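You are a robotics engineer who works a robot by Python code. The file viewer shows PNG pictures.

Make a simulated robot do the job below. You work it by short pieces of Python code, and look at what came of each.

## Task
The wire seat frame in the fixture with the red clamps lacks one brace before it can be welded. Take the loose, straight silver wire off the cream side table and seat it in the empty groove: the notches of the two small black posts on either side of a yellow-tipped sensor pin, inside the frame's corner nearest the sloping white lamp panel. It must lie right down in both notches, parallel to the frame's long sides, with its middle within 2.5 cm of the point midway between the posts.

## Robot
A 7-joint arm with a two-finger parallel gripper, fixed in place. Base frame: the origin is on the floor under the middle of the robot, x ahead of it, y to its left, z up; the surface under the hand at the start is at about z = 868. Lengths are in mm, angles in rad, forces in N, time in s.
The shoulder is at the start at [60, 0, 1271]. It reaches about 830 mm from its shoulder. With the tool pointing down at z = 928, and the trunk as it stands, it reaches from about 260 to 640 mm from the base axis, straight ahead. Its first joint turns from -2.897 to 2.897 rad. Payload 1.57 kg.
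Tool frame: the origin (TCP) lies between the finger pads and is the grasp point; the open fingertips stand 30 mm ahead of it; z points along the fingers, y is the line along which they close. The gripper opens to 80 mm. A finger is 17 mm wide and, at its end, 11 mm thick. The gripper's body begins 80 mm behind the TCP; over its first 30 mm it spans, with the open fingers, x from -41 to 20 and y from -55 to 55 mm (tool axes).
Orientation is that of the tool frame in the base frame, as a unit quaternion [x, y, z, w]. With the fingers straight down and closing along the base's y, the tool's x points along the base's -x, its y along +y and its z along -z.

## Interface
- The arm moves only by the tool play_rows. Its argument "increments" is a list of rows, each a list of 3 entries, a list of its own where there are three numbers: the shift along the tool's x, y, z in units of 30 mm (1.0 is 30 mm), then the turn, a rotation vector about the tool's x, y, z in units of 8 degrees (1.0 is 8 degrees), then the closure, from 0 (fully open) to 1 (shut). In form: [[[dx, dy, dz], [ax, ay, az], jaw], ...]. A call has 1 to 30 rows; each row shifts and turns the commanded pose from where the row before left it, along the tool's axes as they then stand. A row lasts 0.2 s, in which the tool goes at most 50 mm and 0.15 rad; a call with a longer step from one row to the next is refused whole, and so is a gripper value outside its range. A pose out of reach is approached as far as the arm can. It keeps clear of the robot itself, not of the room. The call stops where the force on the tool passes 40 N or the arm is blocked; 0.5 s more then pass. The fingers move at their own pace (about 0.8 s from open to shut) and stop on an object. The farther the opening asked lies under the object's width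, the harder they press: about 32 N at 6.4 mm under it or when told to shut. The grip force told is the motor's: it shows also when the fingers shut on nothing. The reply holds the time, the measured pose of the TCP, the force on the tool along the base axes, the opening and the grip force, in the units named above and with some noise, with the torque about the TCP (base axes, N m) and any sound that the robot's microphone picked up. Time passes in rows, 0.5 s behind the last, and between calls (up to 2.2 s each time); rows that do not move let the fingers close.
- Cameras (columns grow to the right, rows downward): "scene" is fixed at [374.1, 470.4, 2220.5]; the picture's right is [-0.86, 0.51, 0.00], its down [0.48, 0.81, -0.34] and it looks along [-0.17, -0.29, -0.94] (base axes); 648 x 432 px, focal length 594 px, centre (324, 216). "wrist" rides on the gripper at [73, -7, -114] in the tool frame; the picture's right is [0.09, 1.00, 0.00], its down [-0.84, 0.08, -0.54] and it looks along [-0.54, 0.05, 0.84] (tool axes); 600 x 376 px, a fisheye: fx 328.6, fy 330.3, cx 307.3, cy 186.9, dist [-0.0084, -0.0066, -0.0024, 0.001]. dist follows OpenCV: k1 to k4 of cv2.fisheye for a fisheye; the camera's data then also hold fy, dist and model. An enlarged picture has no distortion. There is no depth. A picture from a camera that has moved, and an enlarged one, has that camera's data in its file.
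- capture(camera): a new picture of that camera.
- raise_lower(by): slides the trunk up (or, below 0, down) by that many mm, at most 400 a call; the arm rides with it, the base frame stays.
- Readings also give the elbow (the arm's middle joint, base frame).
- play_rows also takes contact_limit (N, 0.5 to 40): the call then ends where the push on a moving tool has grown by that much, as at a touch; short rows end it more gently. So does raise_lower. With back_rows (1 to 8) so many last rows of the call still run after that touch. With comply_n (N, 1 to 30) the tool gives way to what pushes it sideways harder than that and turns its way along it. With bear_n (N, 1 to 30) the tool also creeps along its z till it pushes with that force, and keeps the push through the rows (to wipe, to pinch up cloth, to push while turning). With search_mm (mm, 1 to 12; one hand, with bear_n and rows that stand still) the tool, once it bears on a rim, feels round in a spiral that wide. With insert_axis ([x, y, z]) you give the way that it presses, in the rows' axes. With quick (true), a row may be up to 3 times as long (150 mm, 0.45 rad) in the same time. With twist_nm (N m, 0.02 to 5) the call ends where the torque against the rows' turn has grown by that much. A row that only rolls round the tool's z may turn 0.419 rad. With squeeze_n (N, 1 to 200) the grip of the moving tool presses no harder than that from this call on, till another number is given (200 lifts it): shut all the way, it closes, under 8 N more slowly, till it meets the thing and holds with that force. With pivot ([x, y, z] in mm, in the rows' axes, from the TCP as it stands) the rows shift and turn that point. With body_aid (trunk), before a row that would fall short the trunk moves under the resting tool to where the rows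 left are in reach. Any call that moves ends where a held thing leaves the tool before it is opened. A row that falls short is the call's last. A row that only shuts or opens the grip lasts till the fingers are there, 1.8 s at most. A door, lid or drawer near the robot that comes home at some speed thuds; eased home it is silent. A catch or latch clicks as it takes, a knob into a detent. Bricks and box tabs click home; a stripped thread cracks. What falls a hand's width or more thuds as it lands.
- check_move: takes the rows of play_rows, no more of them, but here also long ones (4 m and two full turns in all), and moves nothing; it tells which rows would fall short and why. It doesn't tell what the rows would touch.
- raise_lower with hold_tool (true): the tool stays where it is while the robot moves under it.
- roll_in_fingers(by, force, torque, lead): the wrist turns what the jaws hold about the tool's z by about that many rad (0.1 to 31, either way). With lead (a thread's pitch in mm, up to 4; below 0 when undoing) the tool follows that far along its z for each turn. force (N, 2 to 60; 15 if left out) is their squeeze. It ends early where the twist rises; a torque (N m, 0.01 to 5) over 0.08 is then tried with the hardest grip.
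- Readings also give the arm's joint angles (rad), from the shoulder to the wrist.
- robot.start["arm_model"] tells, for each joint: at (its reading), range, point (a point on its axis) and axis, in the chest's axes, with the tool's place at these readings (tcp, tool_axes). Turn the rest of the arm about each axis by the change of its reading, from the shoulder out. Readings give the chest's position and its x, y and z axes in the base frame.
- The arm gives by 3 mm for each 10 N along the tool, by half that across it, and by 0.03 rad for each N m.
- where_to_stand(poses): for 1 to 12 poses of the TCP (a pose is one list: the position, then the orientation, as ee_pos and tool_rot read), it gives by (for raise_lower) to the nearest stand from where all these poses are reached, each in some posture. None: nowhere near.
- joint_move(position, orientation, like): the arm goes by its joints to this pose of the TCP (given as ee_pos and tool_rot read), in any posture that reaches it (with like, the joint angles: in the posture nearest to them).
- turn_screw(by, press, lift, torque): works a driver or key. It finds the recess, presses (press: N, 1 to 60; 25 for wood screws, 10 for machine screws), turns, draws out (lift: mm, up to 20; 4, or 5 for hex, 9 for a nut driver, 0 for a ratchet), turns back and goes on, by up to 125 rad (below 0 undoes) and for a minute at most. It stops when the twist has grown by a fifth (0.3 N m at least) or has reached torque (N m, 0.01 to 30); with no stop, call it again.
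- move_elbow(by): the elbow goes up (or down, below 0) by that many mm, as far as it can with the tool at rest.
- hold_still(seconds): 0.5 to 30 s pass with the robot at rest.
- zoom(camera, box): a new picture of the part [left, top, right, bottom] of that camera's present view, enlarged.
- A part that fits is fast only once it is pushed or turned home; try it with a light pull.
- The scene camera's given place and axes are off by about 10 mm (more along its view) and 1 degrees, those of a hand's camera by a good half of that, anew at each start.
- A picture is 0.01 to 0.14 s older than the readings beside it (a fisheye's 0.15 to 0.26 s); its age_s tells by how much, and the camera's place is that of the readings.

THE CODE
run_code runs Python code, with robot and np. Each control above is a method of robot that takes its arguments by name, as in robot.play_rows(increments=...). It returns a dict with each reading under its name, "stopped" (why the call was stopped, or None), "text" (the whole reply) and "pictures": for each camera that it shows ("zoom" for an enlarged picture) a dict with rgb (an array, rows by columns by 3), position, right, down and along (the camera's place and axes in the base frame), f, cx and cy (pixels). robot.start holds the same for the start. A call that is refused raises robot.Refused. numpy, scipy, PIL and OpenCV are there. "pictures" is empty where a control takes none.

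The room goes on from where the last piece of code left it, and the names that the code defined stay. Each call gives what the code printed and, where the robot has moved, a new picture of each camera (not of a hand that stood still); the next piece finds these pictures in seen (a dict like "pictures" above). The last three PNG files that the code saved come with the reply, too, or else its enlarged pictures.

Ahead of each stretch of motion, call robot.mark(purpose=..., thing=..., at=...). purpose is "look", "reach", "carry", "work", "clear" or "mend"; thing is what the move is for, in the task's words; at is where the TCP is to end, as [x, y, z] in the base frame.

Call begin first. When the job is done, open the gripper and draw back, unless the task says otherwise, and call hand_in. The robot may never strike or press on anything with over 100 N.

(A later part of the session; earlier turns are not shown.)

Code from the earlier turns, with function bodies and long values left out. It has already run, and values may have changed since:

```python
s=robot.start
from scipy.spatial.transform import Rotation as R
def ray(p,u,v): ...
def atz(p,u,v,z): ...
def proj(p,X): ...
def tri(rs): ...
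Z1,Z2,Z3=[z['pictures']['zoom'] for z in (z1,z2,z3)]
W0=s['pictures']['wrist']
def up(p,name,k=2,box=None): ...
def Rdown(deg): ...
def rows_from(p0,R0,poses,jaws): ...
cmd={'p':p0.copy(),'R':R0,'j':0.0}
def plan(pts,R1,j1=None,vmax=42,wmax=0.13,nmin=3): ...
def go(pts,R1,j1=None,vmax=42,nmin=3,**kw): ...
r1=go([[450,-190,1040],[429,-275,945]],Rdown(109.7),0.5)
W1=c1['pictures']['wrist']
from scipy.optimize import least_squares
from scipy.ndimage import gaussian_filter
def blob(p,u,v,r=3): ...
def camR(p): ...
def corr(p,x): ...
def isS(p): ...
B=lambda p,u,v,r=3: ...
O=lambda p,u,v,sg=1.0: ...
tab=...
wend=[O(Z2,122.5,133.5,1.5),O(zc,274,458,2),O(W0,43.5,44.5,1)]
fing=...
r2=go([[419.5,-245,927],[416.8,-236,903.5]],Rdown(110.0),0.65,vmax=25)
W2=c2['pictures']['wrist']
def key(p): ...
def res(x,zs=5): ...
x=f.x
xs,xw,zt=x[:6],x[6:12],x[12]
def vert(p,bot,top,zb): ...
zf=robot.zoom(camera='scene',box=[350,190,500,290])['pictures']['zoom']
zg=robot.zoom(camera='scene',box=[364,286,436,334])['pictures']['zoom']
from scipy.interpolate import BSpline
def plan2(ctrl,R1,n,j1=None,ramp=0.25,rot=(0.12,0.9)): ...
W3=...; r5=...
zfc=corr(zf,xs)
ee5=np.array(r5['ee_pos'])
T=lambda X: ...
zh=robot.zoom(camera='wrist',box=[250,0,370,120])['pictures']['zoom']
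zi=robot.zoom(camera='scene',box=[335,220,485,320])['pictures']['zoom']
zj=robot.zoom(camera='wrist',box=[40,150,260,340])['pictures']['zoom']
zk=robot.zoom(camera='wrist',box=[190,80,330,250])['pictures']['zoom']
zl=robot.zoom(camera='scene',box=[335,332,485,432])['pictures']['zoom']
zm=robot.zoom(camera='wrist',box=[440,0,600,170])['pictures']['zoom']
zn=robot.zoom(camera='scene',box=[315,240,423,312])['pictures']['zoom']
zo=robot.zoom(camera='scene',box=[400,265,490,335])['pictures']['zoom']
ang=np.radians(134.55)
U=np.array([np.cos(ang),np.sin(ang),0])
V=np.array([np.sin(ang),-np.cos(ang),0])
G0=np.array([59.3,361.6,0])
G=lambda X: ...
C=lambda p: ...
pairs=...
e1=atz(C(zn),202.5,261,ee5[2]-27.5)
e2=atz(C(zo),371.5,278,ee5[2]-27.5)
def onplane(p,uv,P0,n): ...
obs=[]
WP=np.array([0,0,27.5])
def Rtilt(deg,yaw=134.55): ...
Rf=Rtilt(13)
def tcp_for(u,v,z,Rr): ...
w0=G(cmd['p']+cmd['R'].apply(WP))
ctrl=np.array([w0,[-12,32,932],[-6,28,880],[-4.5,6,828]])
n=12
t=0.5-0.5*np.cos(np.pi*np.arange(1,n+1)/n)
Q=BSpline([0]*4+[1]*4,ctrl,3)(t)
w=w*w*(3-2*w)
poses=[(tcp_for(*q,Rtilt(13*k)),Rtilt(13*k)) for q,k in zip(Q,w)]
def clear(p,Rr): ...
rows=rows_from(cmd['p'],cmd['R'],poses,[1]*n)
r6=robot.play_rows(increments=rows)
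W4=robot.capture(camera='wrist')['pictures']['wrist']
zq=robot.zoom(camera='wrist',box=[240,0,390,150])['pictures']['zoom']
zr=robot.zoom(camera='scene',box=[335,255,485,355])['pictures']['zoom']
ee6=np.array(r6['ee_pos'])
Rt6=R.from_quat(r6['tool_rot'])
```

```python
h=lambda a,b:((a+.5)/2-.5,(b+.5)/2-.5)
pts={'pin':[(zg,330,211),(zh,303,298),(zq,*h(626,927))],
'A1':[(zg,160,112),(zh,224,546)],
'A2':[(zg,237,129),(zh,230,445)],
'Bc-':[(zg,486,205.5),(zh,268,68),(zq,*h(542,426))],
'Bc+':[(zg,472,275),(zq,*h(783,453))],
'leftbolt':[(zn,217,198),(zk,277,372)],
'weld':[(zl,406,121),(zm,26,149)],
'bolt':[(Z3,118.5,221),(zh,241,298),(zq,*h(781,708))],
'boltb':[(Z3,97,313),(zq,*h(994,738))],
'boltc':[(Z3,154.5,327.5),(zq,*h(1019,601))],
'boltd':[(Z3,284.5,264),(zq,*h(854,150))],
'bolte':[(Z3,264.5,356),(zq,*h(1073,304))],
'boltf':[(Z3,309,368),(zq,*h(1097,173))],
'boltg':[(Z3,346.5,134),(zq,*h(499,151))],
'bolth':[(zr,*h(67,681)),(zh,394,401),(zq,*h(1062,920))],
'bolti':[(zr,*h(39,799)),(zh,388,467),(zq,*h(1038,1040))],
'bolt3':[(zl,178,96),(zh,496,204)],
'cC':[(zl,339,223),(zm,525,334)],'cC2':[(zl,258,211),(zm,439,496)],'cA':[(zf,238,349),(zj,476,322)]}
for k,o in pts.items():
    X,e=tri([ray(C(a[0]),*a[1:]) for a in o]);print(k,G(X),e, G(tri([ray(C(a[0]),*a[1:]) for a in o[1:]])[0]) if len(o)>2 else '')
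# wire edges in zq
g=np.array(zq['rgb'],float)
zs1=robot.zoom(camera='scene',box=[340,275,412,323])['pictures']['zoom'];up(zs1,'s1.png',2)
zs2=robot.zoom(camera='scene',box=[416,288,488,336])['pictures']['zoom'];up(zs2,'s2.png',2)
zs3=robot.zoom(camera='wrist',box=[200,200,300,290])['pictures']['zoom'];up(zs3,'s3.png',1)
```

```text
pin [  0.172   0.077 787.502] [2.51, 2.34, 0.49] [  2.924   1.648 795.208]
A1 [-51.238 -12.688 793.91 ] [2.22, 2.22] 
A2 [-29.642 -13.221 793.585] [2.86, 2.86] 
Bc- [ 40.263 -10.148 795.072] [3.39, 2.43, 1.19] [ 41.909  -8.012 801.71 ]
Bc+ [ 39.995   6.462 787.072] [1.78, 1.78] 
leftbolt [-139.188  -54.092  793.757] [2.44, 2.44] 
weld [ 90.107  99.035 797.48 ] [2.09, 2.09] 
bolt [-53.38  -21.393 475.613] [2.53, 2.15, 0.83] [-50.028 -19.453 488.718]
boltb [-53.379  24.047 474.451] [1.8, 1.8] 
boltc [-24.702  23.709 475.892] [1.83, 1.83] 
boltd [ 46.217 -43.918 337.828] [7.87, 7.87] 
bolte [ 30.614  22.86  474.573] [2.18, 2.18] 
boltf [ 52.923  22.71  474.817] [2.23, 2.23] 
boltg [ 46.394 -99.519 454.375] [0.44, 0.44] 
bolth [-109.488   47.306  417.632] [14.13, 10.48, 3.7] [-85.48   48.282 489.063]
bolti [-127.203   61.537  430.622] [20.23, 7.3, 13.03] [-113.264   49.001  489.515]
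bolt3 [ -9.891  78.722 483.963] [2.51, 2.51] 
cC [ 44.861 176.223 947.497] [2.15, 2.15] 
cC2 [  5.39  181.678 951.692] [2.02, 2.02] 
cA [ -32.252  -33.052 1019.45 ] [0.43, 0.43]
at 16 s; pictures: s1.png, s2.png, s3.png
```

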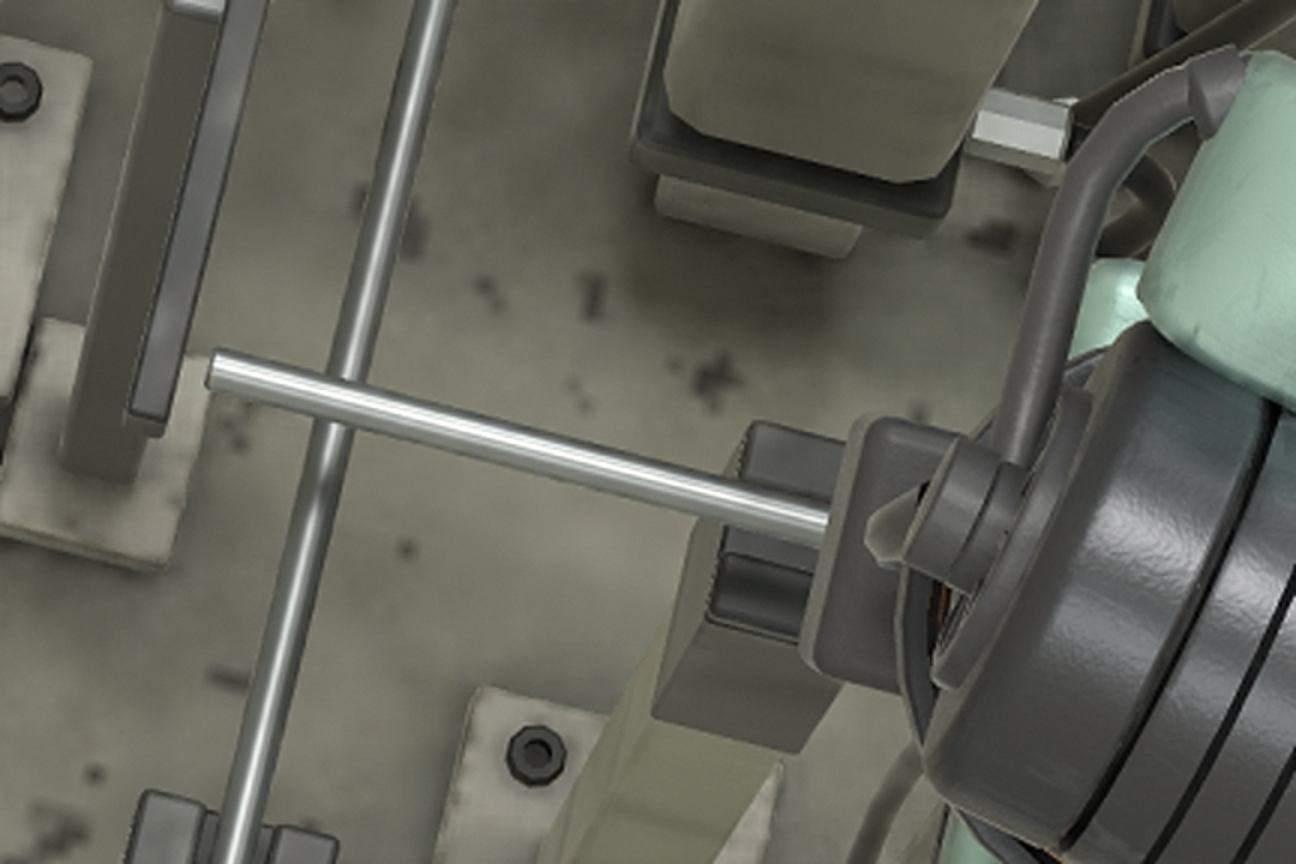

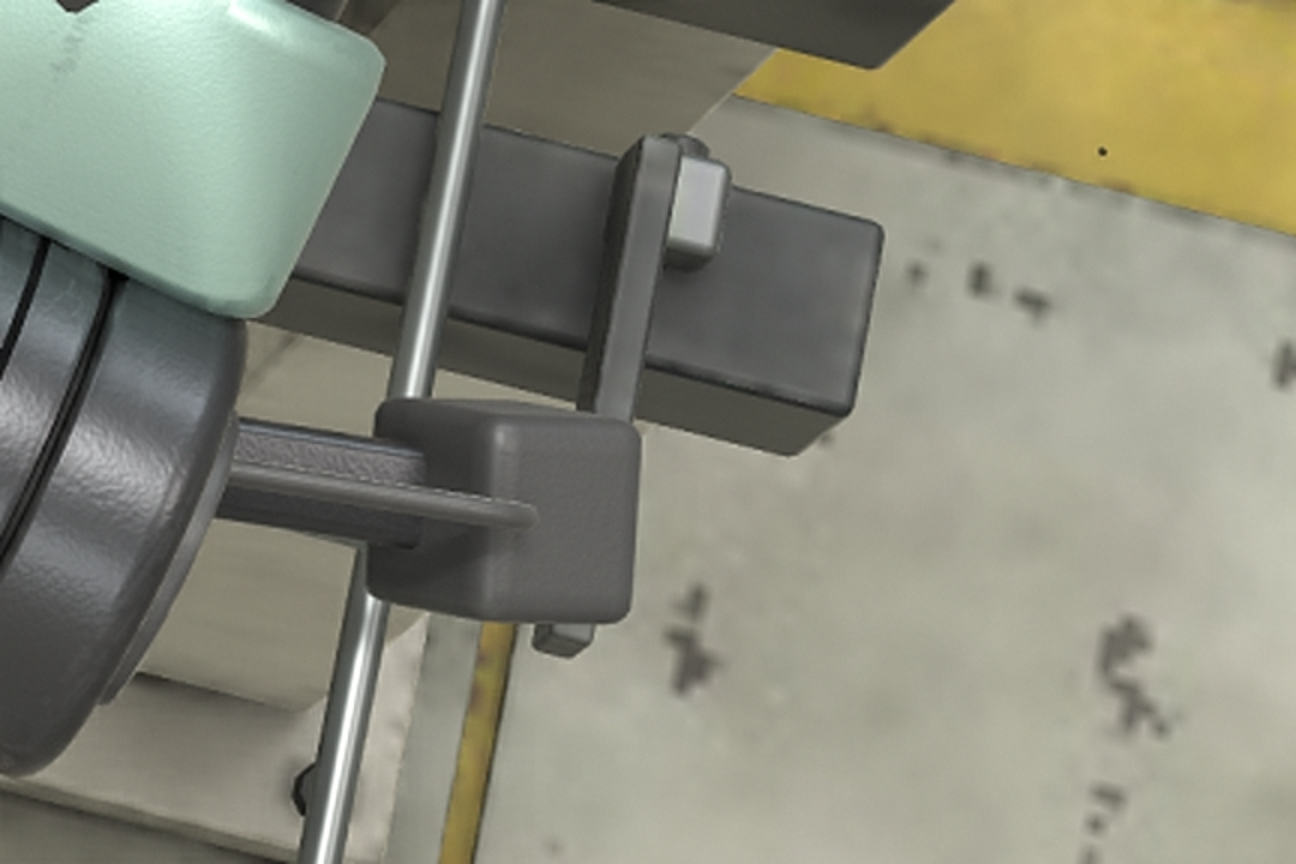

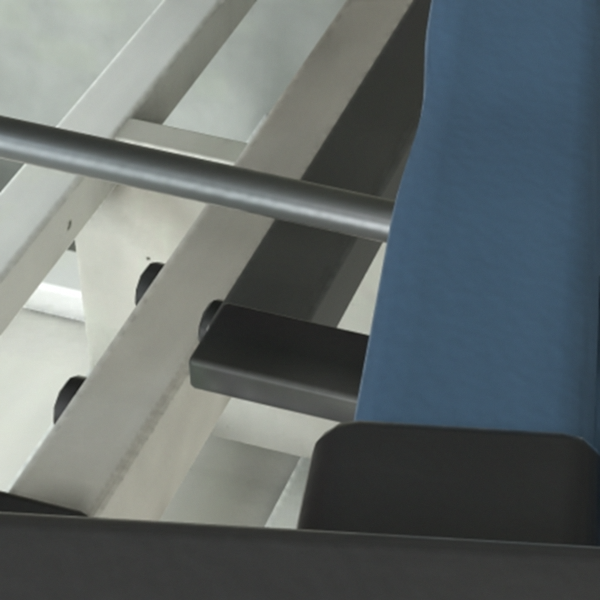

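```python
for k in ('boltd','boltg'):pts.pop(k,None)
pts['bolth']=[(zr,*h(67,681)),(zh,388,467),(zq,*h(1038,1040))];pts.pop('bolti',None)
pts['boltj']=[(zh,394,401),(zq,*h(1062,920))]
pts['barL']=[(zn,245,188.5),(zk,253,353),(zs3,191,358)]
views={key(W0):(s,W0),key(W1):(r1,W1),key(W2):(r2,W2),key(W3):(r5,W3),key(W4):(r6,W4)}
# wire obs: (picture, view key, pixel, kind)
wobs=[(zn,key(W3),(202.5,261),'L'),(zo,key(W3),(371.5,278),'R'),(zs1,key(W4),h(210,369),'L'),(zs1,key(W4),h(820,526),'on'),
(zq,key(W4),h(714,5),'on'),(zq,key(W4),h(613,1020),'on'),(zh,key(W3),(394,3),'on'),(zh,key(W3),(334,597),'on')]
def nominal():
    ps=[];Rs=[]
    for r,W in views.values():
        Rr=R.from_quat(r['tool_rot']);ps.append(Rr.inv().apply(W['position']-np.array(r['ee_pos'])));Rs.append(Rr.inv()*camR(W))
    return np.array(ps),R.concatenate(Rs).mean()
def solve():
    global BA
    ps,mR=nominal();mp=ps.mean(0);ks=list(views);nv=len(ks)
    def unpack(x):
        return x[:6],x[6:12],x[12],x[13:19],x[19:19+6*nv].reshape(nv,6),x[19+6*nv:19+6*nv+34].reshape(-1,2),x[19+6*nv+34:].reshape(-1,3)
    def tool(k,E):
        c=corr(views[k][1],E[ks.index(k)]);Rr=camR(c)*mR.inv();return c['position']-Rr.apply(mp),Rr
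    def wp(w,t):return np.array([t,w[0]+w[2]*t,w[1]+w[3]*t])
    def res(x):
        xs,xw,zt,w,E,P,Q=unpack(x);cache={}
        def cam(p):
            if id(p) not in cache: cache[id(p)]=corr(p,xs if isS(p) else xw+E[ks.index(min(ks,key=lambda k:np.linalg.norm(views[k][1]['position']-p['position'])))])
            return cache[id(p)]
        out=list(xs[:3]/[10,10,15])+list(xs[3:]/0.0175)+list(xw[:3]/5)+list(xw[3:]/0.01)+[(zt-868.7)/1.]
        out+=list((E/[.6,.6,.6,.002,.002,.002]).ravel())+[w[0]/.3,(w[1]-28)/.8,w[2]/.01,w[3]/.01,(w[4]+w[5])/4]
        tl={k:tool(k,E) for k in ks}
        for k in ks: out+=list((tl[k][0]-views[k][0]['ee_pos'])/.6)
        for i,obs in enumerate(tab+[wend]):
            X=[*P[i],zt+(3 if i==len(tab) else 0)]
            for p,uv,sg in obs: out+=list((proj(cam(p),X)-uv)/sg)
        for p,X,uv,sg in fing: out+=list((proj(cam(p),X)-uv)/sg/1.5)
        for X,o in zip(Q,pts.values()):
            for a in o: out+=list((proj(cam(a[0]),X)-a[1:])/1.5)
        for p,k,uv,kind in wobs:
            tp,tR=tl[k]
            if kind=='on':
                a,b=[proj(cam(p),tp+tR.apply(wp(w,t))) for t in (0,50)];d=(b-a)/np.linalg.norm(b-a);q=np.array(uv)-a;out.append((d[0]*q[1]-d[1]*q[0])/1.)
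            else: out+=list((proj(cam(p),tp+tR.apply(wp(w,w[4] if kind=='L' else w[5])))-uv)/1.)
        return np.array(out)
    x0=np.r_[xs,xw,868.5,[0,28,0,0,-117,117],np.zeros(6*nv),x[-34:],np.concatenate([tri([ray(C(a[0]),*a[1:]) for a in o])[0] for o in pts.values()])]
    f=least_squares(res,x0,x_scale='jac',loss='soft_l1',f_scale=2,max_nfev=25)
    BA=unpack(f.x);print(f.cost,*BA[:5],sep='\n')
    for k,X in zip(pts,BA[6]):print(k,G(X))
    tp,tR=tool(ks[-1],BA[4]);w=BA[3]
    for t in (w[4],-37,0,43,w[5]):print('wire',round(t),G(tp+tR.apply(wp(w,t))))
solve()
xs,xw=BA[0],BA[1]
for z in (790,797,805):
    print(z,'right bar top inner',G(atz(C(zs2),*h(598,400),z)),'lower inner',G(atz(C(zs2),*h(581,400),z-12)),'tip',G(atz(C(zs2),*h(589,640),z)),'left bar',G(atz(C(zs1),*h(166,420),z)))
zA=BA[6][1][2]
print('notchA',[G(atz(C(zg),*uv,zA)) for uv in ((193,151),(185,187))],'notchB',[G(atz(C(zg),*uv,zA)) for uv in ((483,225),(475,260))])
```

```text
37.2474632785513
[ 5.409  7.893 -8.936 -0.009  0.016 -0.009]
[-2.256  6.232 -6.315  0.002 -0.011  0.006]
867.6159062961344
[   0.203   27.746   -0.004   -0.008 -118.321  116.669]
[[ 0.183  0.06  -0.359 -0.     0.     0.001]
 [ 0.578  0.776 -1.101 -0.     0.001 -0.003]
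 [-0.217 -0.26   0.35   0.    -0.001  0.002]
 [-0.361 -0.603  0.069 -0.001 -0.001 -0.001]
 [ 0.21   0.312  0.771  0.001  0.001  0.001]]
pin [  2.098   0.873 791.986]
A1 [-48.859 -11.882 796.91 ]
A2 [-27.301 -12.264 796.265]
Bc- [ 41.725  -8.998 798.824]
Bc+ [ 41.925   9.563 798.436]
leftbolt [-136.213  -53.059  797.368]
weld [ 93.464 101.132 789.013]
bolt [-51.892 -20.489 480.959]
boltb [-51.375  26.068 481.278]
boltc [-22.876  25.827 483.073]
bolte [ 32.058  25.09  481.06 ]
boltf [ 54.271  24.872 479.856]
bolth [-116.346   48.679  481.852]
bolt3 [ -8.719  79.433 478.518]
cC [ 47.091 179.371 944.768]
cC2 [  6.868 184.41  949.547]
cA [ -28.455  -32.53  1022.076]
boltj [-88.602  48.149 479.583]
barL [-125.845  -58.952  804.248]
wire -118 [-121.501    6.882  826.81 ]
wire -37 [-40.187   6.458 828.066]
wire 0 [ -3.19    6.266 828.637]
wire 43 [ 39.806   6.042 829.301]
wire 117 [113.468   5.658 830.439]
790 right bar top inner [117.191 -27.946 790.   ] lower inner [117.051 -30.158 778.   ] tip [122.148   4.265 790.   ] left bar [-125.611    7.154  790.   ]
797 right bar top inner [115.96  -26.301 797.   ] lower inner [115.83  -28.517 785.   ] tip [120.893   5.753 797.   ] left bar [-125.659    8.627  797.   ]
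805 right bar top inner [114.553 -24.422 805.   ] lower inner [114.436 -26.641 793.   ] tip [119.458   7.452 805.   ] left bar [-125.713   10.311  805.   ]
notchA [array([-37.772,  -3.695, 796.91 ]), array([-37.67,   6.41, 796.91])] notchB [array([ 42.275,  -4.458, 796.91 ]), array([ 42.14 ,   5.348, 796.91 ])]
at 16 s; pictures: none, as the robot has not moved
```

```python
wc=cmd['p']+cmd['R'].apply(WP)
Rn=R.from_rotvec([0,0,np.radians(0.15)])*R.from_rotvec(V*(-0.006))*cmd['R']
print('wire dir z',Rn.apply([1,0,0])[2],'v',Rn.apply([1,0,0])@V, 'measured now',Rt6.apply([1,0,0])[2])
assert Rn.apply([1,0,0])[2]<0
tgt=wc-1.5*U-5.3*V+[0,0,-24]-Rn.apply(WP)
robot.mark(purpose='carry',thing='loose silver wire',at=[float(a) for a in tgt+[0,0,-9]])
r7=go([tgt+0.3*U+1.3*V+[0,0,10],tgt],Rn,vmax=6,contact_limit=4)
W5=robot.capture(camera='wrist')['pictures']['wrist']
zq2=robot.zoom(camera='wrist',box=[255,10,385,150])['pictures']['zoom'];up(zq2,'q.png',2)
zs4=robot.zoom(camera='scene',box=[340,275,412,323])['pictures']['zoom'];up(zs4,'s1.png',2)
ee=np.array(r7['ee_pos']);Rr=R.from_quat(r7['tool_rot']);print(G(ee+Rr.apply(WP)),Rr.apply([1,0,0])[2],Rr.apply([1,0,0])@V)
```

```text
wire dir z -0.005999964000064806 v -0.0026179437637233014 measured now 0.006440295677216712
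t: 17.8
ee_pos: [69.6, 364.3, 830.8]
tool_rot: [0.383, 0.917, -0.102, -0.041]
contact_force: [0.0, -0.2, 0.0]
ft_torque: [-0.04, -0.01, 0.0]
opening: 5.0
gripper_force: 32.0
joint angles: [-2.334, 1.239, 1.955, 1.616, -1.246, -1.442, 1.388]
elbow: [-113.6, 219.9, 1160.9]
joints allow a turn about the tool's z of: [1.571, -4.887]
trunk travel left (down, up): [-645.0, 345.0]
chest position: [-0.9, 0.3, 1270.9]
chest axes: [[1.0, 0.0, 0.0], [0.0, 1.0, -0.0001], [0.0, 0.0001, 1.0]]
[ -5.394   3.224 803.965] -0.0029389904397782024 -0.0022920620654149123
at 18 s; pictures: scene, wrist, q.png, s1.png
```

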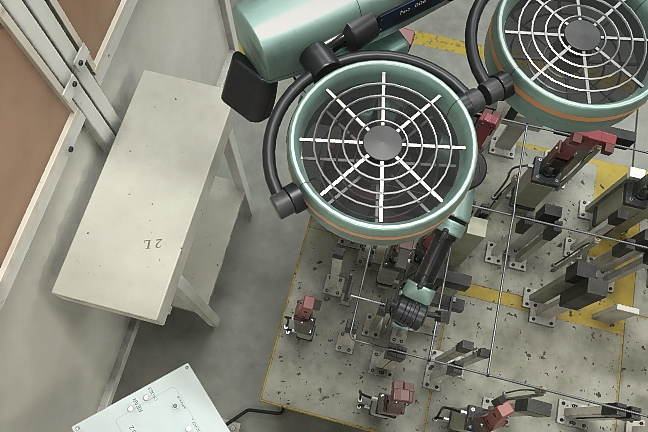

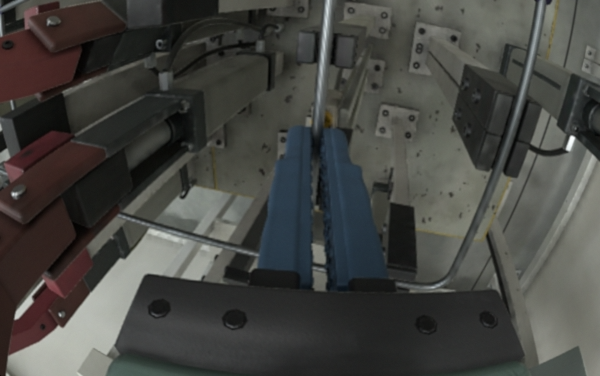

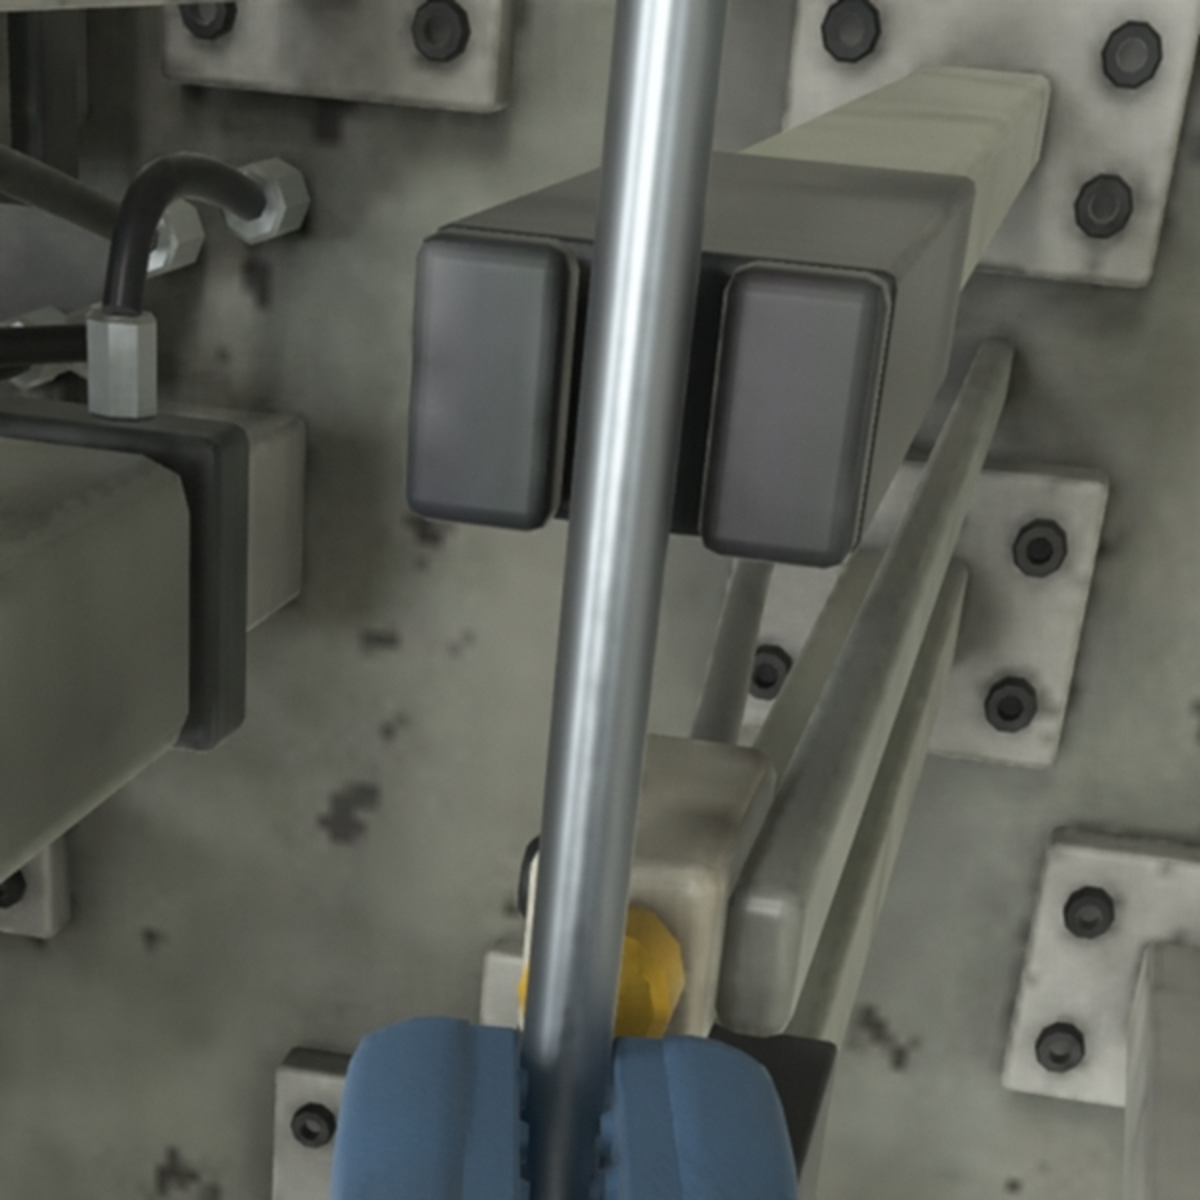

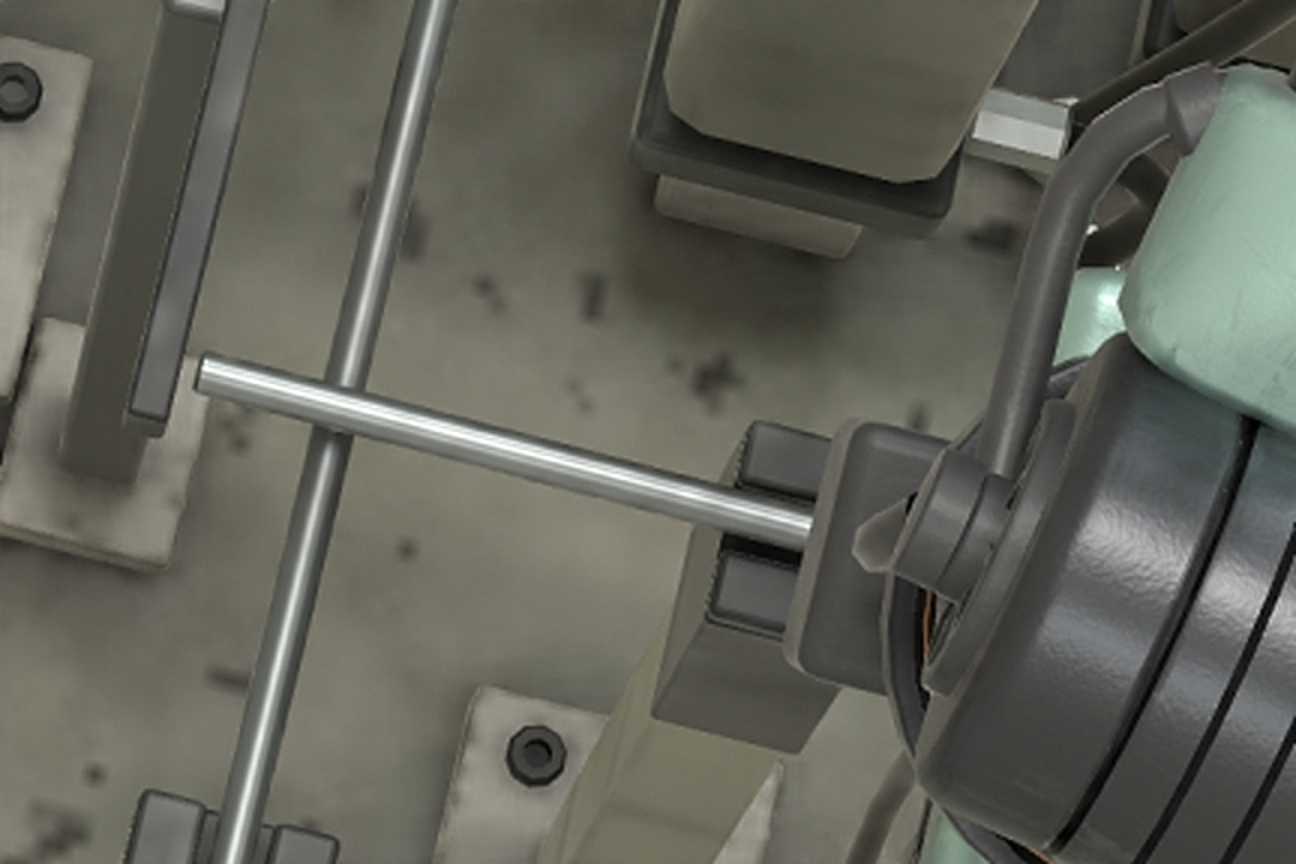

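```python
pa=cmd['p'].copy();n=12
poses=[(pa-V*0.9*min(1,(i+1)/3)+[0,0,-1.1*(i+1)],cmd['R']) for i in range(n)]
r8=robot.play_rows(increments=rows_from(cmd['p'],cmd['R'],poses,[1]*n),contact_limit=4);print(r8['text'])
zq3=robot.zoom(camera='wrist',box=[255,10,385,150])['pictures']['zoom'];up(zq3,'q.png',2)
zs5=robot.zoom(camera='scene',box=[340,275,412,323])['pictures']['zoom'];up(zs5,'s1.png',2)
ee=np.array(r8['ee_pos']);Rr=R.from_quat(r8['tool_rot']);print(G(ee+Rr.apply(WP)),Rr.apply([1,0,0])[2],Rr.apply([1,0,0])@V)
F=np.array(r8['contact_force']);M=np.array(r8['ft_torque']);print(F@U,F@V,F[2],M@U,M@V,M[2])
```

```text
t: 19.6
ee_pos: [68.6, 363.4, 827.1]
tool_rot: [0.383, 0.917, -0.104, -0.042]
contact_force: [-0.7, -1.2, 0.3]
ft_torque: [0.06, 0.09, -0.01]
opening: 5.0
gripper_force: 31.9
joint angles: [-2.332, 1.234, 1.96, 1.613, -1.239, -1.438, 1.386]
elbow: [-114.2, 220.5, 1158.7]
joints allow a turn about the tool's z of: [1.571, -4.887]
trunk travel left (down, up): [-646.0, 344.0]
chest position: [-0.9, 0.1, 1270.9]
chest axes: [[1.0, 0.0, 0.0], [0.0, 1.0, 0.0001], [0.0, -0.0001, 1.0]]
stopped in row 6: the force on the tool changed by as much as was asked; the commanded pose now lies on the row's line, as far along as the tool got
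[ -5.326   1.761 800.292] -0.002635583577794698 -0.00226442024443975
-0.36409422467064756 -1.3406846741726706 0.3 0.02204558115701715 0.10589613945488933 -0.01
at 20 s; pictures: scene, wrist, q.png, s1.png
```

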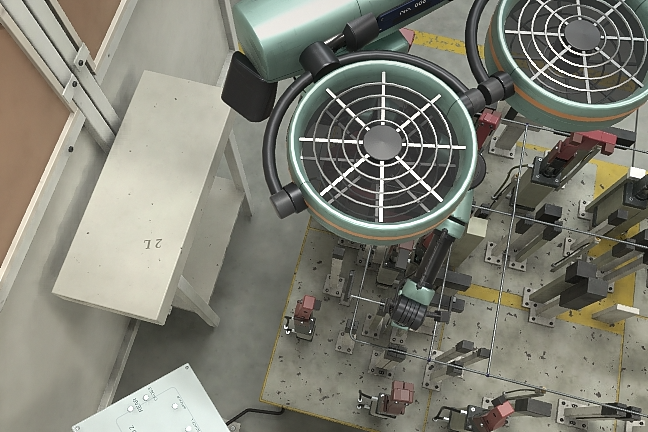

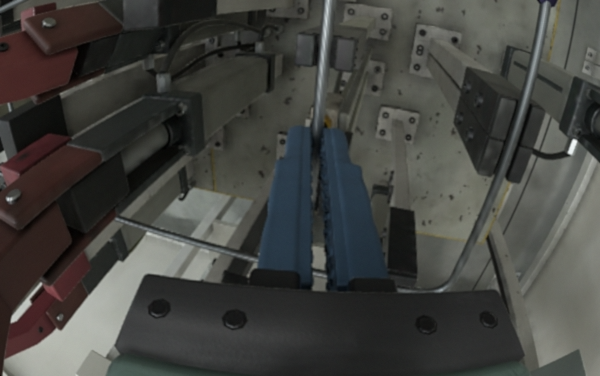

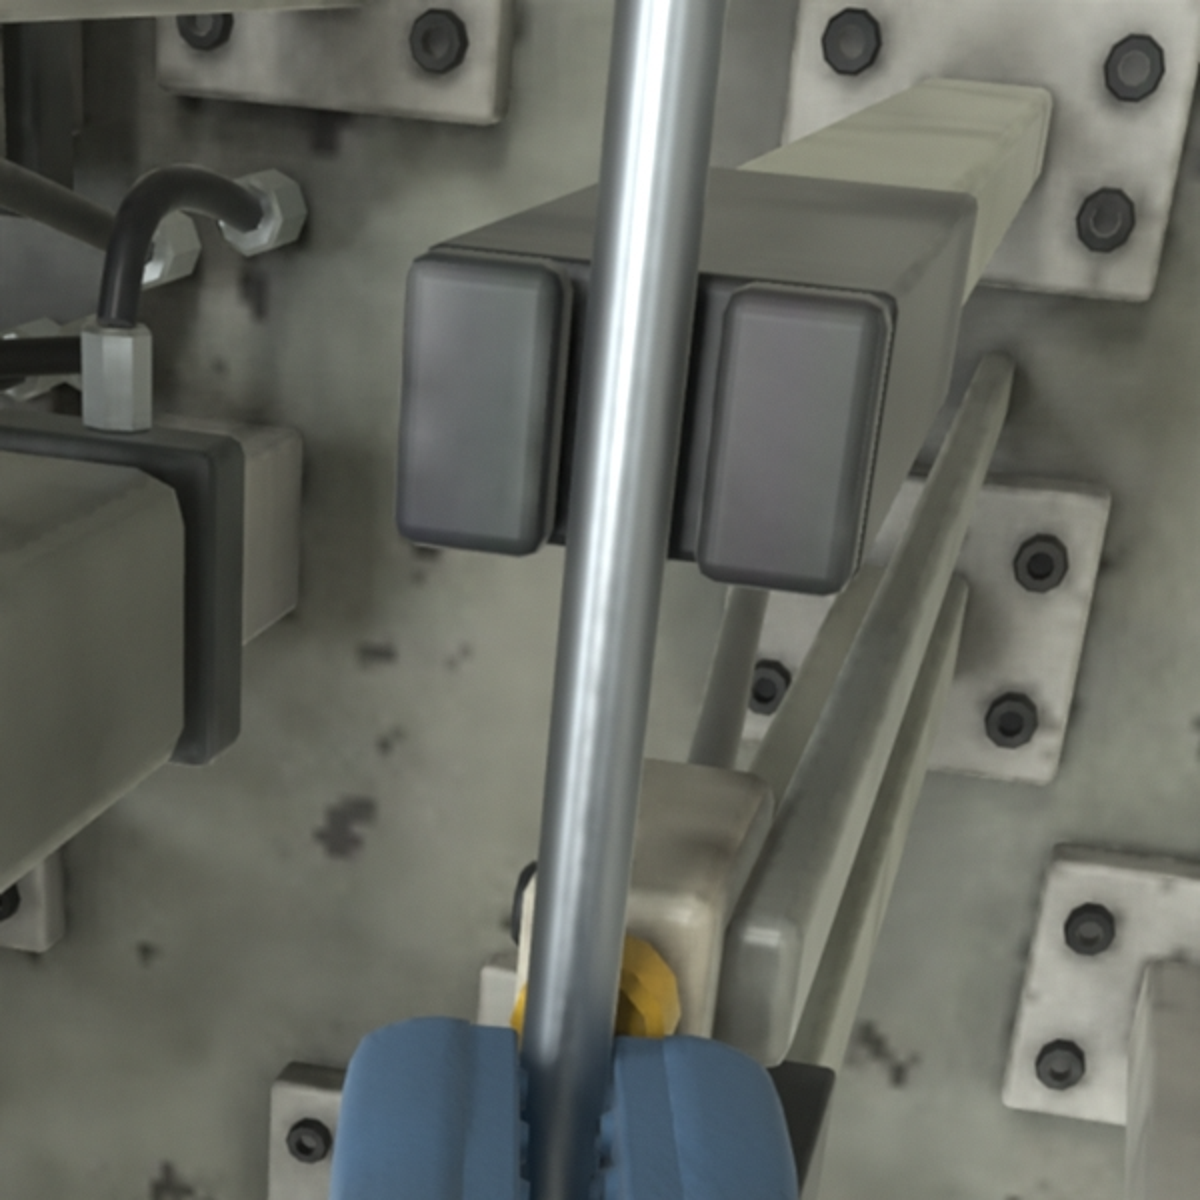

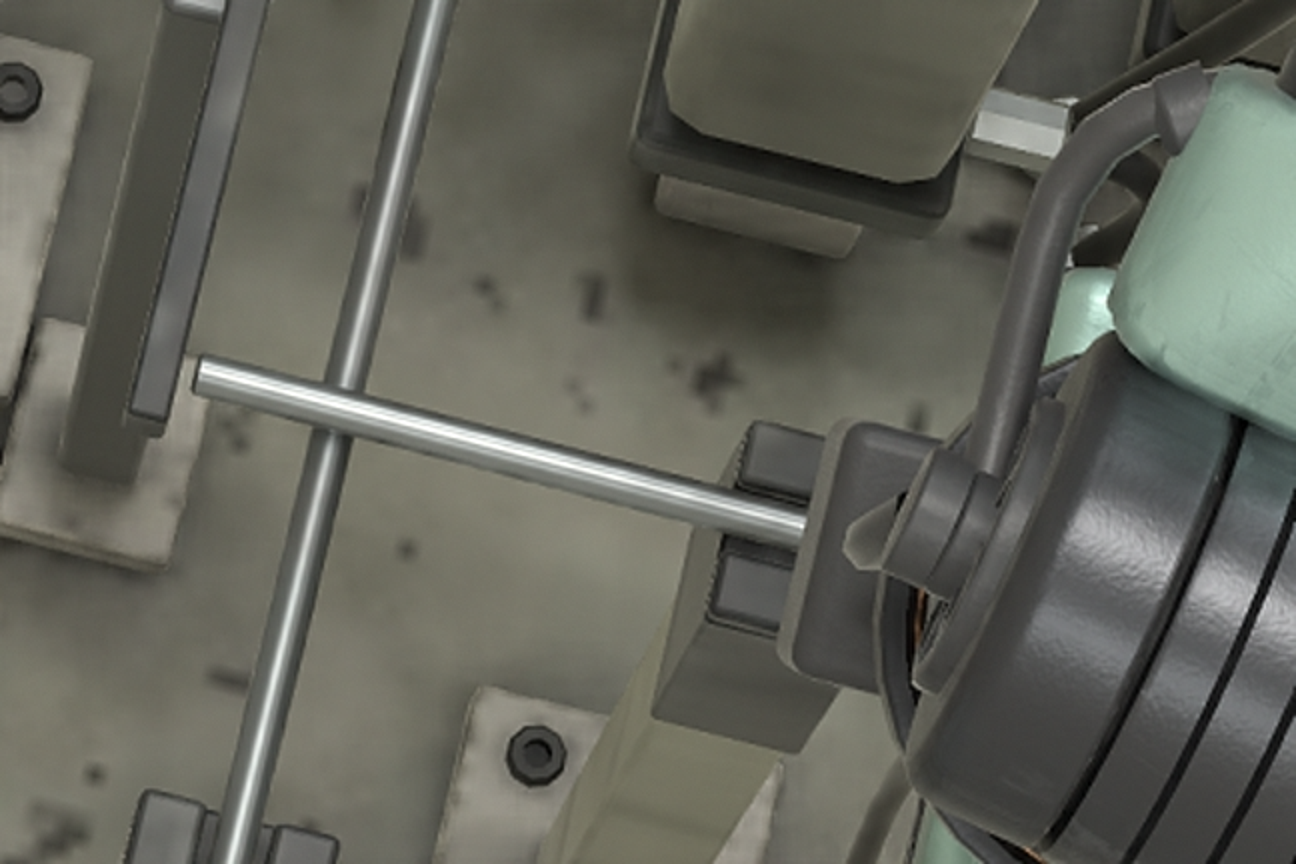

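```python
r9=robot.hold_still(seconds=1);print(r9['text'])
F=np.array(r9['contact_force']);M=np.array(r9['ft_torque']);print(F@U,F@V,F[2],M@U,M@V,M[2])
W6=robot.capture(camera='wrist')['pictures']['wrist']
views[key(W5)]=(r7,W5);views[('w6',)]=(r8,dict(W6,**{k:zq3[k] for k in ('position','right','down','along')}))
pts['Bc-']+=[(zq2,*h(486,381)),(zq3,*h(477,405))]
pts['Bc+']+=[(zq2,*h(791,416)),(zq3,*h(789,440))]
pts['boltb']+=[(zq2,*h(1009,704)),(zq3,*h(1010,720))]
pts['boltc']+=[(zq2,*h(1039,548)),(zq3,*h(1041,562))]
pts['bolte']+=[(zq2,*h(1102,206)),(zq3,*h(1106,220))]
pts['boltf']+=[(zq2,*h(1131,54)),(zq3,*h(1134,67))]
pts['bolth']+=[(zq2,*h(1059,1047)),(zq3,*h(1060,1064))]
pts['boltj']+=[(zq2,*h(1088,912)),(zq3,*h(1089,929))]
solve()
xs,xw=BA[0],BA[1]
def lineX(p,uv1,uv2,q,uv):
    o,d1=ray(C(p),*uv1);_,d2=ray(C(p),*uv2);return onplane(C(q),uv,o,np.cross(d1,d2))
for q,uv in ((zk,(390,277)),(zk,(10,251)),(zs3,(380,219)),(zs3,(10,140))):
    print('short side',G(lineX(zs1,h(432,10),h(244,810),q,uv)))
zs6=robot.zoom(camera='scene',box=[416,296,488,344])['pictures']['zoom'];up(zs6,'s2.png',2)
zq4=robot.zoom(camera='wrist',box=[290,10,370,80])['pictures']['zoom'];up(zq4,'q.png',2)
zq5=robot.zoom(camera='wrist',box=[440,0,600,190])['pictures']['zoom'];up(zq5,'q5.png',1)
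```

```text
t: 20.6
ee_pos: [68.6, 363.4, 827.1]
tool_rot: [0.383, 0.917, -0.104, -0.042]
contact_force: [-0.2, 0.0, -0.1]
mean force: [0.2, -0.5, 0.29]
ft_torque: [0.08, 0.04, -0.01]
opening: 5.0
gripper_force: 32.2
joint angles: [-2.332, 1.234, 1.96, 1.613, -1.239, -1.438, 1.386]
elbow: [-114.2, 220.5, 1158.7]
trunk travel left (down, up): [-646.0, 344.0]
chest position: [-0.9, 0.2, 1270.9]
chest axes: [[1.0, 0.0, 0.0], [0.0, 1.0, 0.0], [0.0, 0.0, 1.0]]
0.14030628515417115 -0.1425277037850411 -0.1 -0.02761697330466024 0.08507233854485066 -0.01
46.62161819572028
[ 8.526  7.417 -8.021 -0.01   0.013 -0.008]
[-2.273  5.91  -6.353  0.    -0.011  0.007]
867.6372973546879
[   0.191   27.902   -0.004   -0.008 -118.201  116.648]
[[ 0.105  0.121 -0.433 -0.    -0.     0.   ]
 [ 0.525  0.807 -1.144 -0.     0.001 -0.003]
 [-0.206 -0.2    0.357  0.    -0.001  0.002]
 [-0.091 -0.54   0.207 -0.001 -0.    -0.001]
 [ 0.823  0.54   0.928 -0.     0.001  0.001]
 [-0.509  0.549  0.182  0.001  0.002 -0.   ]
 [-0.201 -1.115 -0.241  0.001 -0.001 -0.   ]]
pin [  1.661   1.653 791.731]
A1 [-49.254 -11.124 796.898]
A2 [-27.711 -11.497 796.175]
Bc- [ 41.269  -8.14  798.007]
Bc+ [ 41.518  10.406 797.999]
leftbolt [-136.506  -52.326  797.558]
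weld [ 92.907 101.921 789.115]
bolt [-52.939 -19.179 481.401]
boltb [-52.562  27.08  481.35 ]
boltc [-24.059  26.922 483.154]
bolte [ 30.788  26.288 481.394]
boltf [ 52.978  26.047 479.91 ]
bolth [-117.385   49.884  482.114]
bolt3 [ -9.817  80.718 479.261]
cC [ 46.858 179.844 944.952]
cC2 [  6.655 184.849 949.817]
cA [ -28.374  -32.208 1021.964]
boltj [-89.163  49.44  482.157]
barL [-126.125  -58.228  804.379]
wire -118 [-122.977    2.219  798.929]
wire -37 [-41.776   1.85  799.601]
wire 0 [ -4.777   1.682 799.907]
wire 43 [ 38.223   1.487 800.263]
wire 117 [111.87    1.153 800.873]
short side [-103.895  -17.831  789.243]
short side [-105.329 -134.097  788.604]
short side [-104.174  -36.018  791.549]
short side [-104.88   -92.491  791.663]
at 21 s; pictures: scene, wrist, s2.png, q.png, q5.png
```

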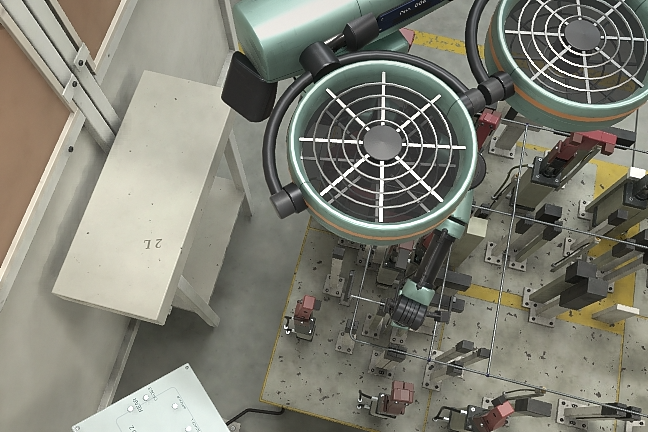

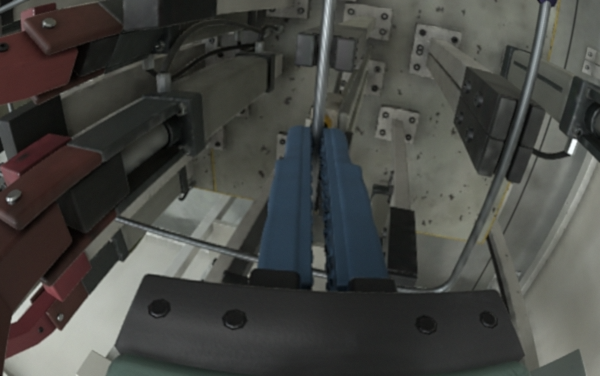

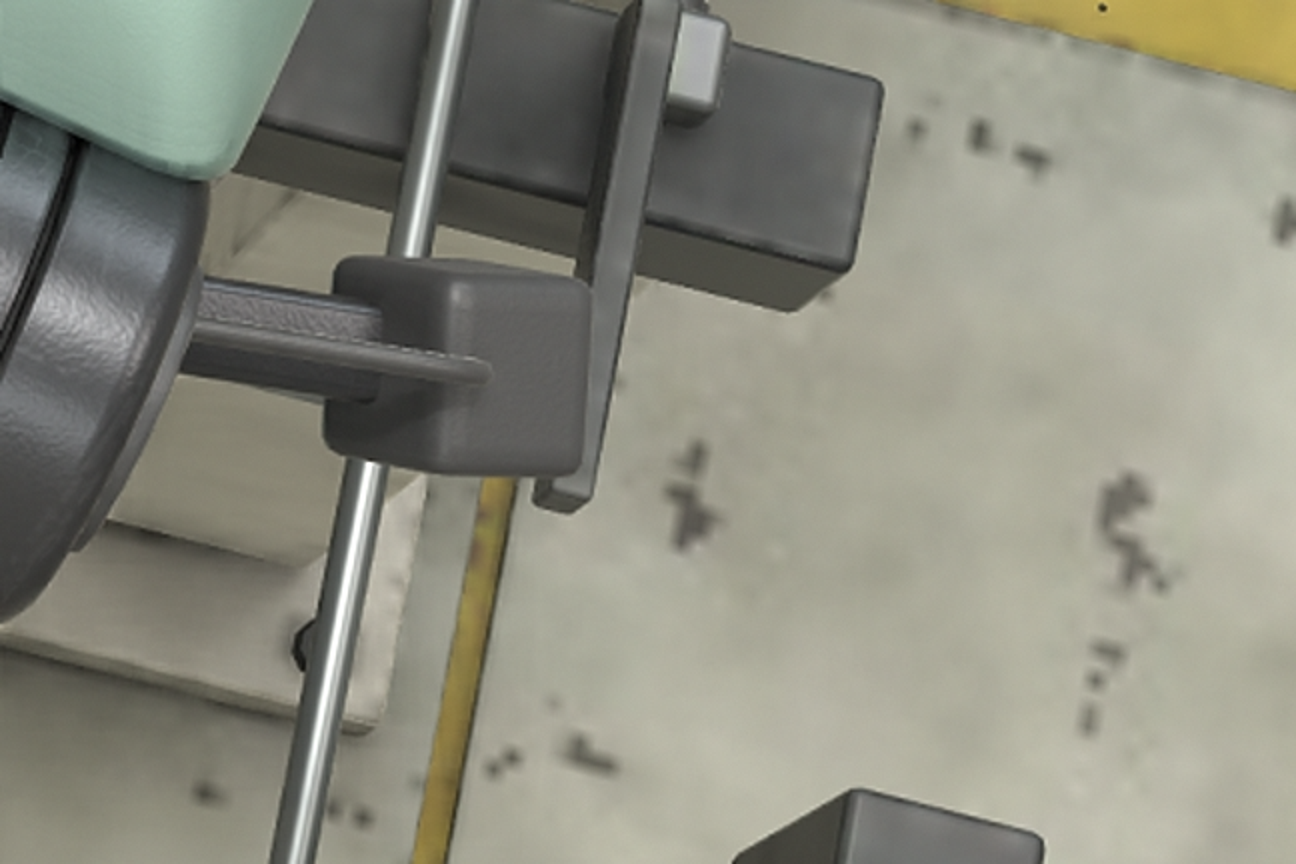

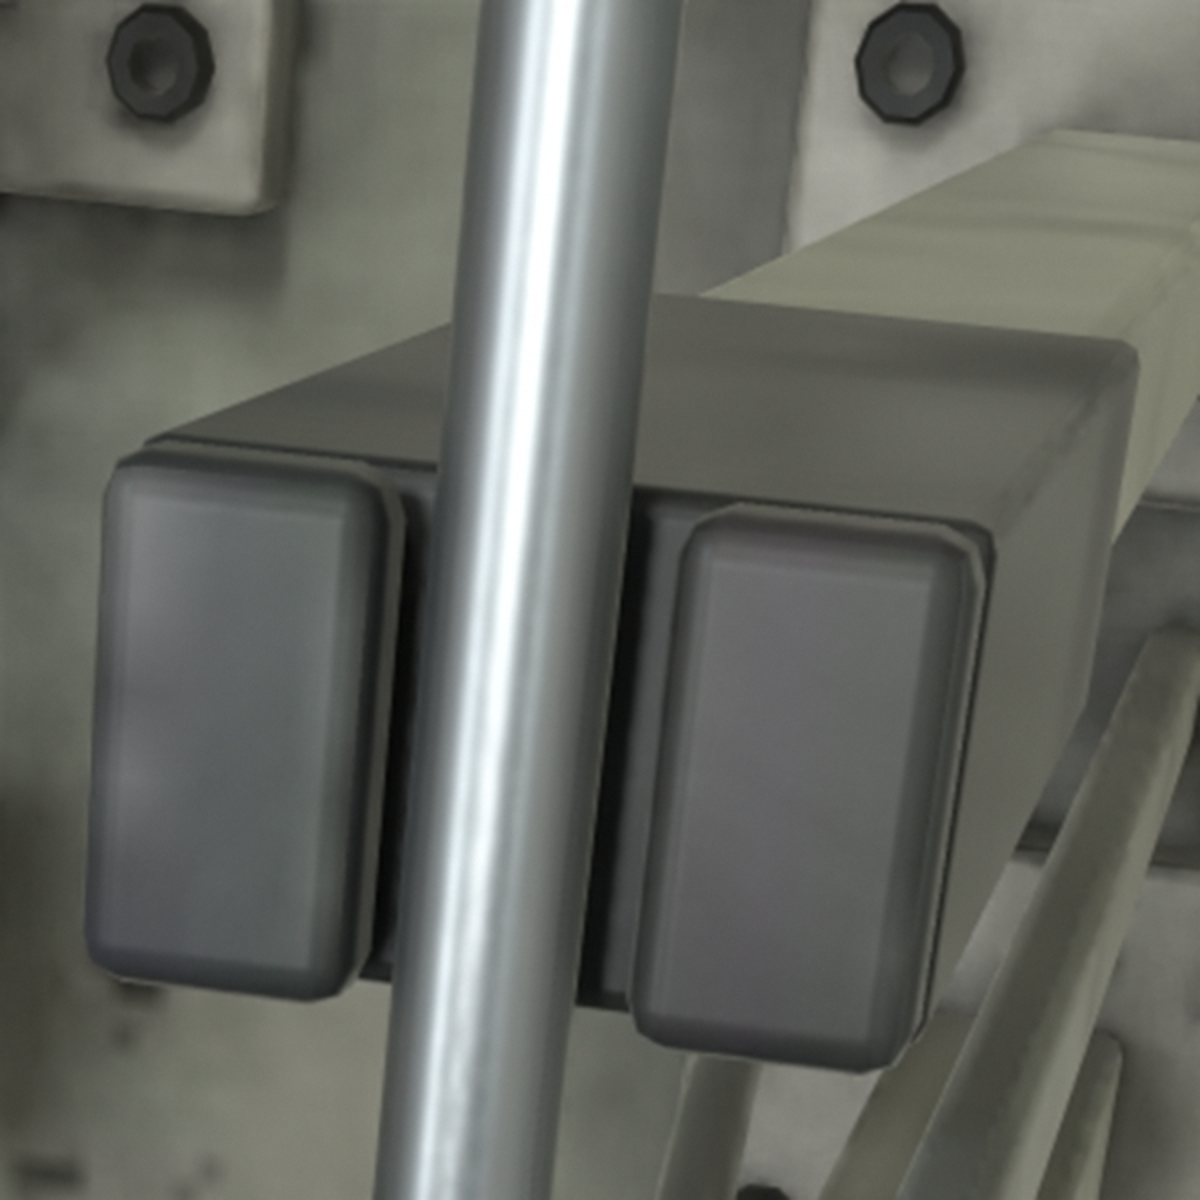

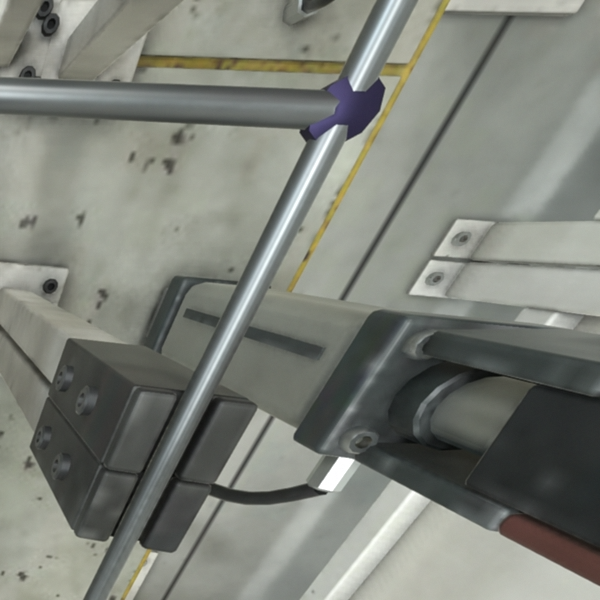

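```python
def widths(p,rowsy,guess,half):
    g=gaussian_filter(np.array(p['rgb'],float),(0.7,0.6,0));out=[]
    for y,(l,r_) in zip(rowsy,guess):
        e=[]
        for c in (l,r_):
            c=int(round(c));seg=g[y,c-half:c+half+2];d=np.linalg.norm(np.diff(seg,axis=0),axis=1);d=np.clip(d-0.5*d.max(),0,None);e.append(c-half+.5+(d*np.arange(len(d))).sum()/d.sum())
        o,d1=ray(C(p),e[0],y);_,d2=ray(C(p),e[1],y);dm=(d1+d2)/2
        a1=np.arctan2(d1@V,-d1[2]);a2=np.arctan2(d2@V,-d2[2]);dist=3/np.sin(abs(a1-a2)/2)
        X=o+dm*dist/np.hypot(dm@V,dm[2]);print(y,np.round(e,1),G(X))
print('before');widths(zq2,[10,50,290,330],[(308,362),(304,357),(283,331),(279,326)],4)
print('now');widths(zq3,[10,50,290,330],[(307,362),(303,357),(283,331),(279,326)],4)
widths(zq4,[10,100,540,590],[(239,341),(231,330),(192,283),(188,277)],5)
print('weld',*[G(a) if i==0 else a for i,a in enumerate(tri([ray(C(zl),406,121),ray(C(zq5),350,108)]))])
print('long side',G(lineX(zl,(120,46),(380,114),zq5,(285,232))),G(lineX(zl,(120,46),(380,114),zq5,(110,572))))
```

```text
before
10 [306.9 362.1] [ 61.186   1.209 799.08 ]
50 [303.  357.9] [ 57.442   1.437 800.358]
290 [281.1 331. ] [ 32.119   1.66  801.054]
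330 [277.7 326.5] [ 27.176   1.563 800.31 ]
now
10 [306.1 361.1] [ 60.212   0.829 795.29 ]
50 [302.4 357.1] [ 56.464   1.123 796.845]
290 [280.9 330.8] [ 31.143   1.445 797.686]
330 [277.2 326.1] [ 26.322   1.406 797.416]
10 [239.2 340. ] [ 60.466   1.13  796.56 ]
100 [231.  330.1] [ 55.764   1.21  796.869]
540 [191.3 281.2] [ 29.913   1.447 797.281]
590 [186.9 275.8] [ 26.678   1.51  797.493]
weld [ 91.838 102.601 793.776] [0.11, 0.11]
long side [ 71.251 102.614 793.543] [-17.801 103.237 793.154]
at 21 s; pictures: none, as the robot has not moved
```

```python
robot.mark(purpose='work',thing='loose silver wire',at=[68.4,363.2,826.0])
rows=[[[0,0,0.3/30],[0,0.002/np.radians(8),0],1]]*2+[[[0,0,0],[0,0,0],1]]*4
print((cmd['R']*R.from_rotvec([0,0.004,0])).apply([1,0,0])[2])
r10=robot.play_rows(increments=rows,bear_n=5);print(r10['text'])
ee=np.array(r10['ee_pos']);Rr=R.from_quat(r10['tool_rot']);print(G(ee+Rr.apply(WP)),Rr.apply([1,0,0])[2],Rr.apply([1,0,0])@V)
F=np.array(r10['contact_force']);M=np.array(r10['ft_torque']);print(F@U,F@V,F[2],M@U,M@V,M[2])
zq6=robot.zoom(camera='wrist',box=[255,10,385,150])['pictures']['zoom'];up(zq6,'q.png',2)
zs7=robot.zoom(camera='scene',box=[340,275,412,323])['pictures']['zoom'];up(zs7,'s1.png',2)
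```

```text
-0.0021025162887953752
t: 21.9
ee_pos: [68.6, 363.5, 827.0]
tool_rot: [0.383, 0.917, -0.104, -0.042]
contact_force: [0.1, -1.7, 5.2]
mean force: [0.04, -0.89, 4.64]
ft_torque: [0.02, 0.07, 0.02]
opening: 5.0
gripper_force: 32.5
joint angles: [-2.33, 1.234, 1.96, 1.609, -1.239, -1.438, 1.388]
elbow: [-112.9, 220.5, 1161.4]
joints allow a turn about the tool's z of: [1.571, -4.887]
trunk travel left (down, up): [-646.0, 344.0]
chest position: [-0.9, -0.2, 1270.9]
chest axes: [[1.0, 0.0, 0.0], [0.0, 1.0, 0.0004], [0.0, -0.0004, 1.0]]
[ -5.255   1.832 800.192] -0.002635583577794698 -0.00226442024443975
-1.2816386247499347 -1.1213395719179342 5.2 0.03585406780934727 0.06335997018246402 0.02
at 22 s; pictures: scene, wrist, q.png, s1.png
```

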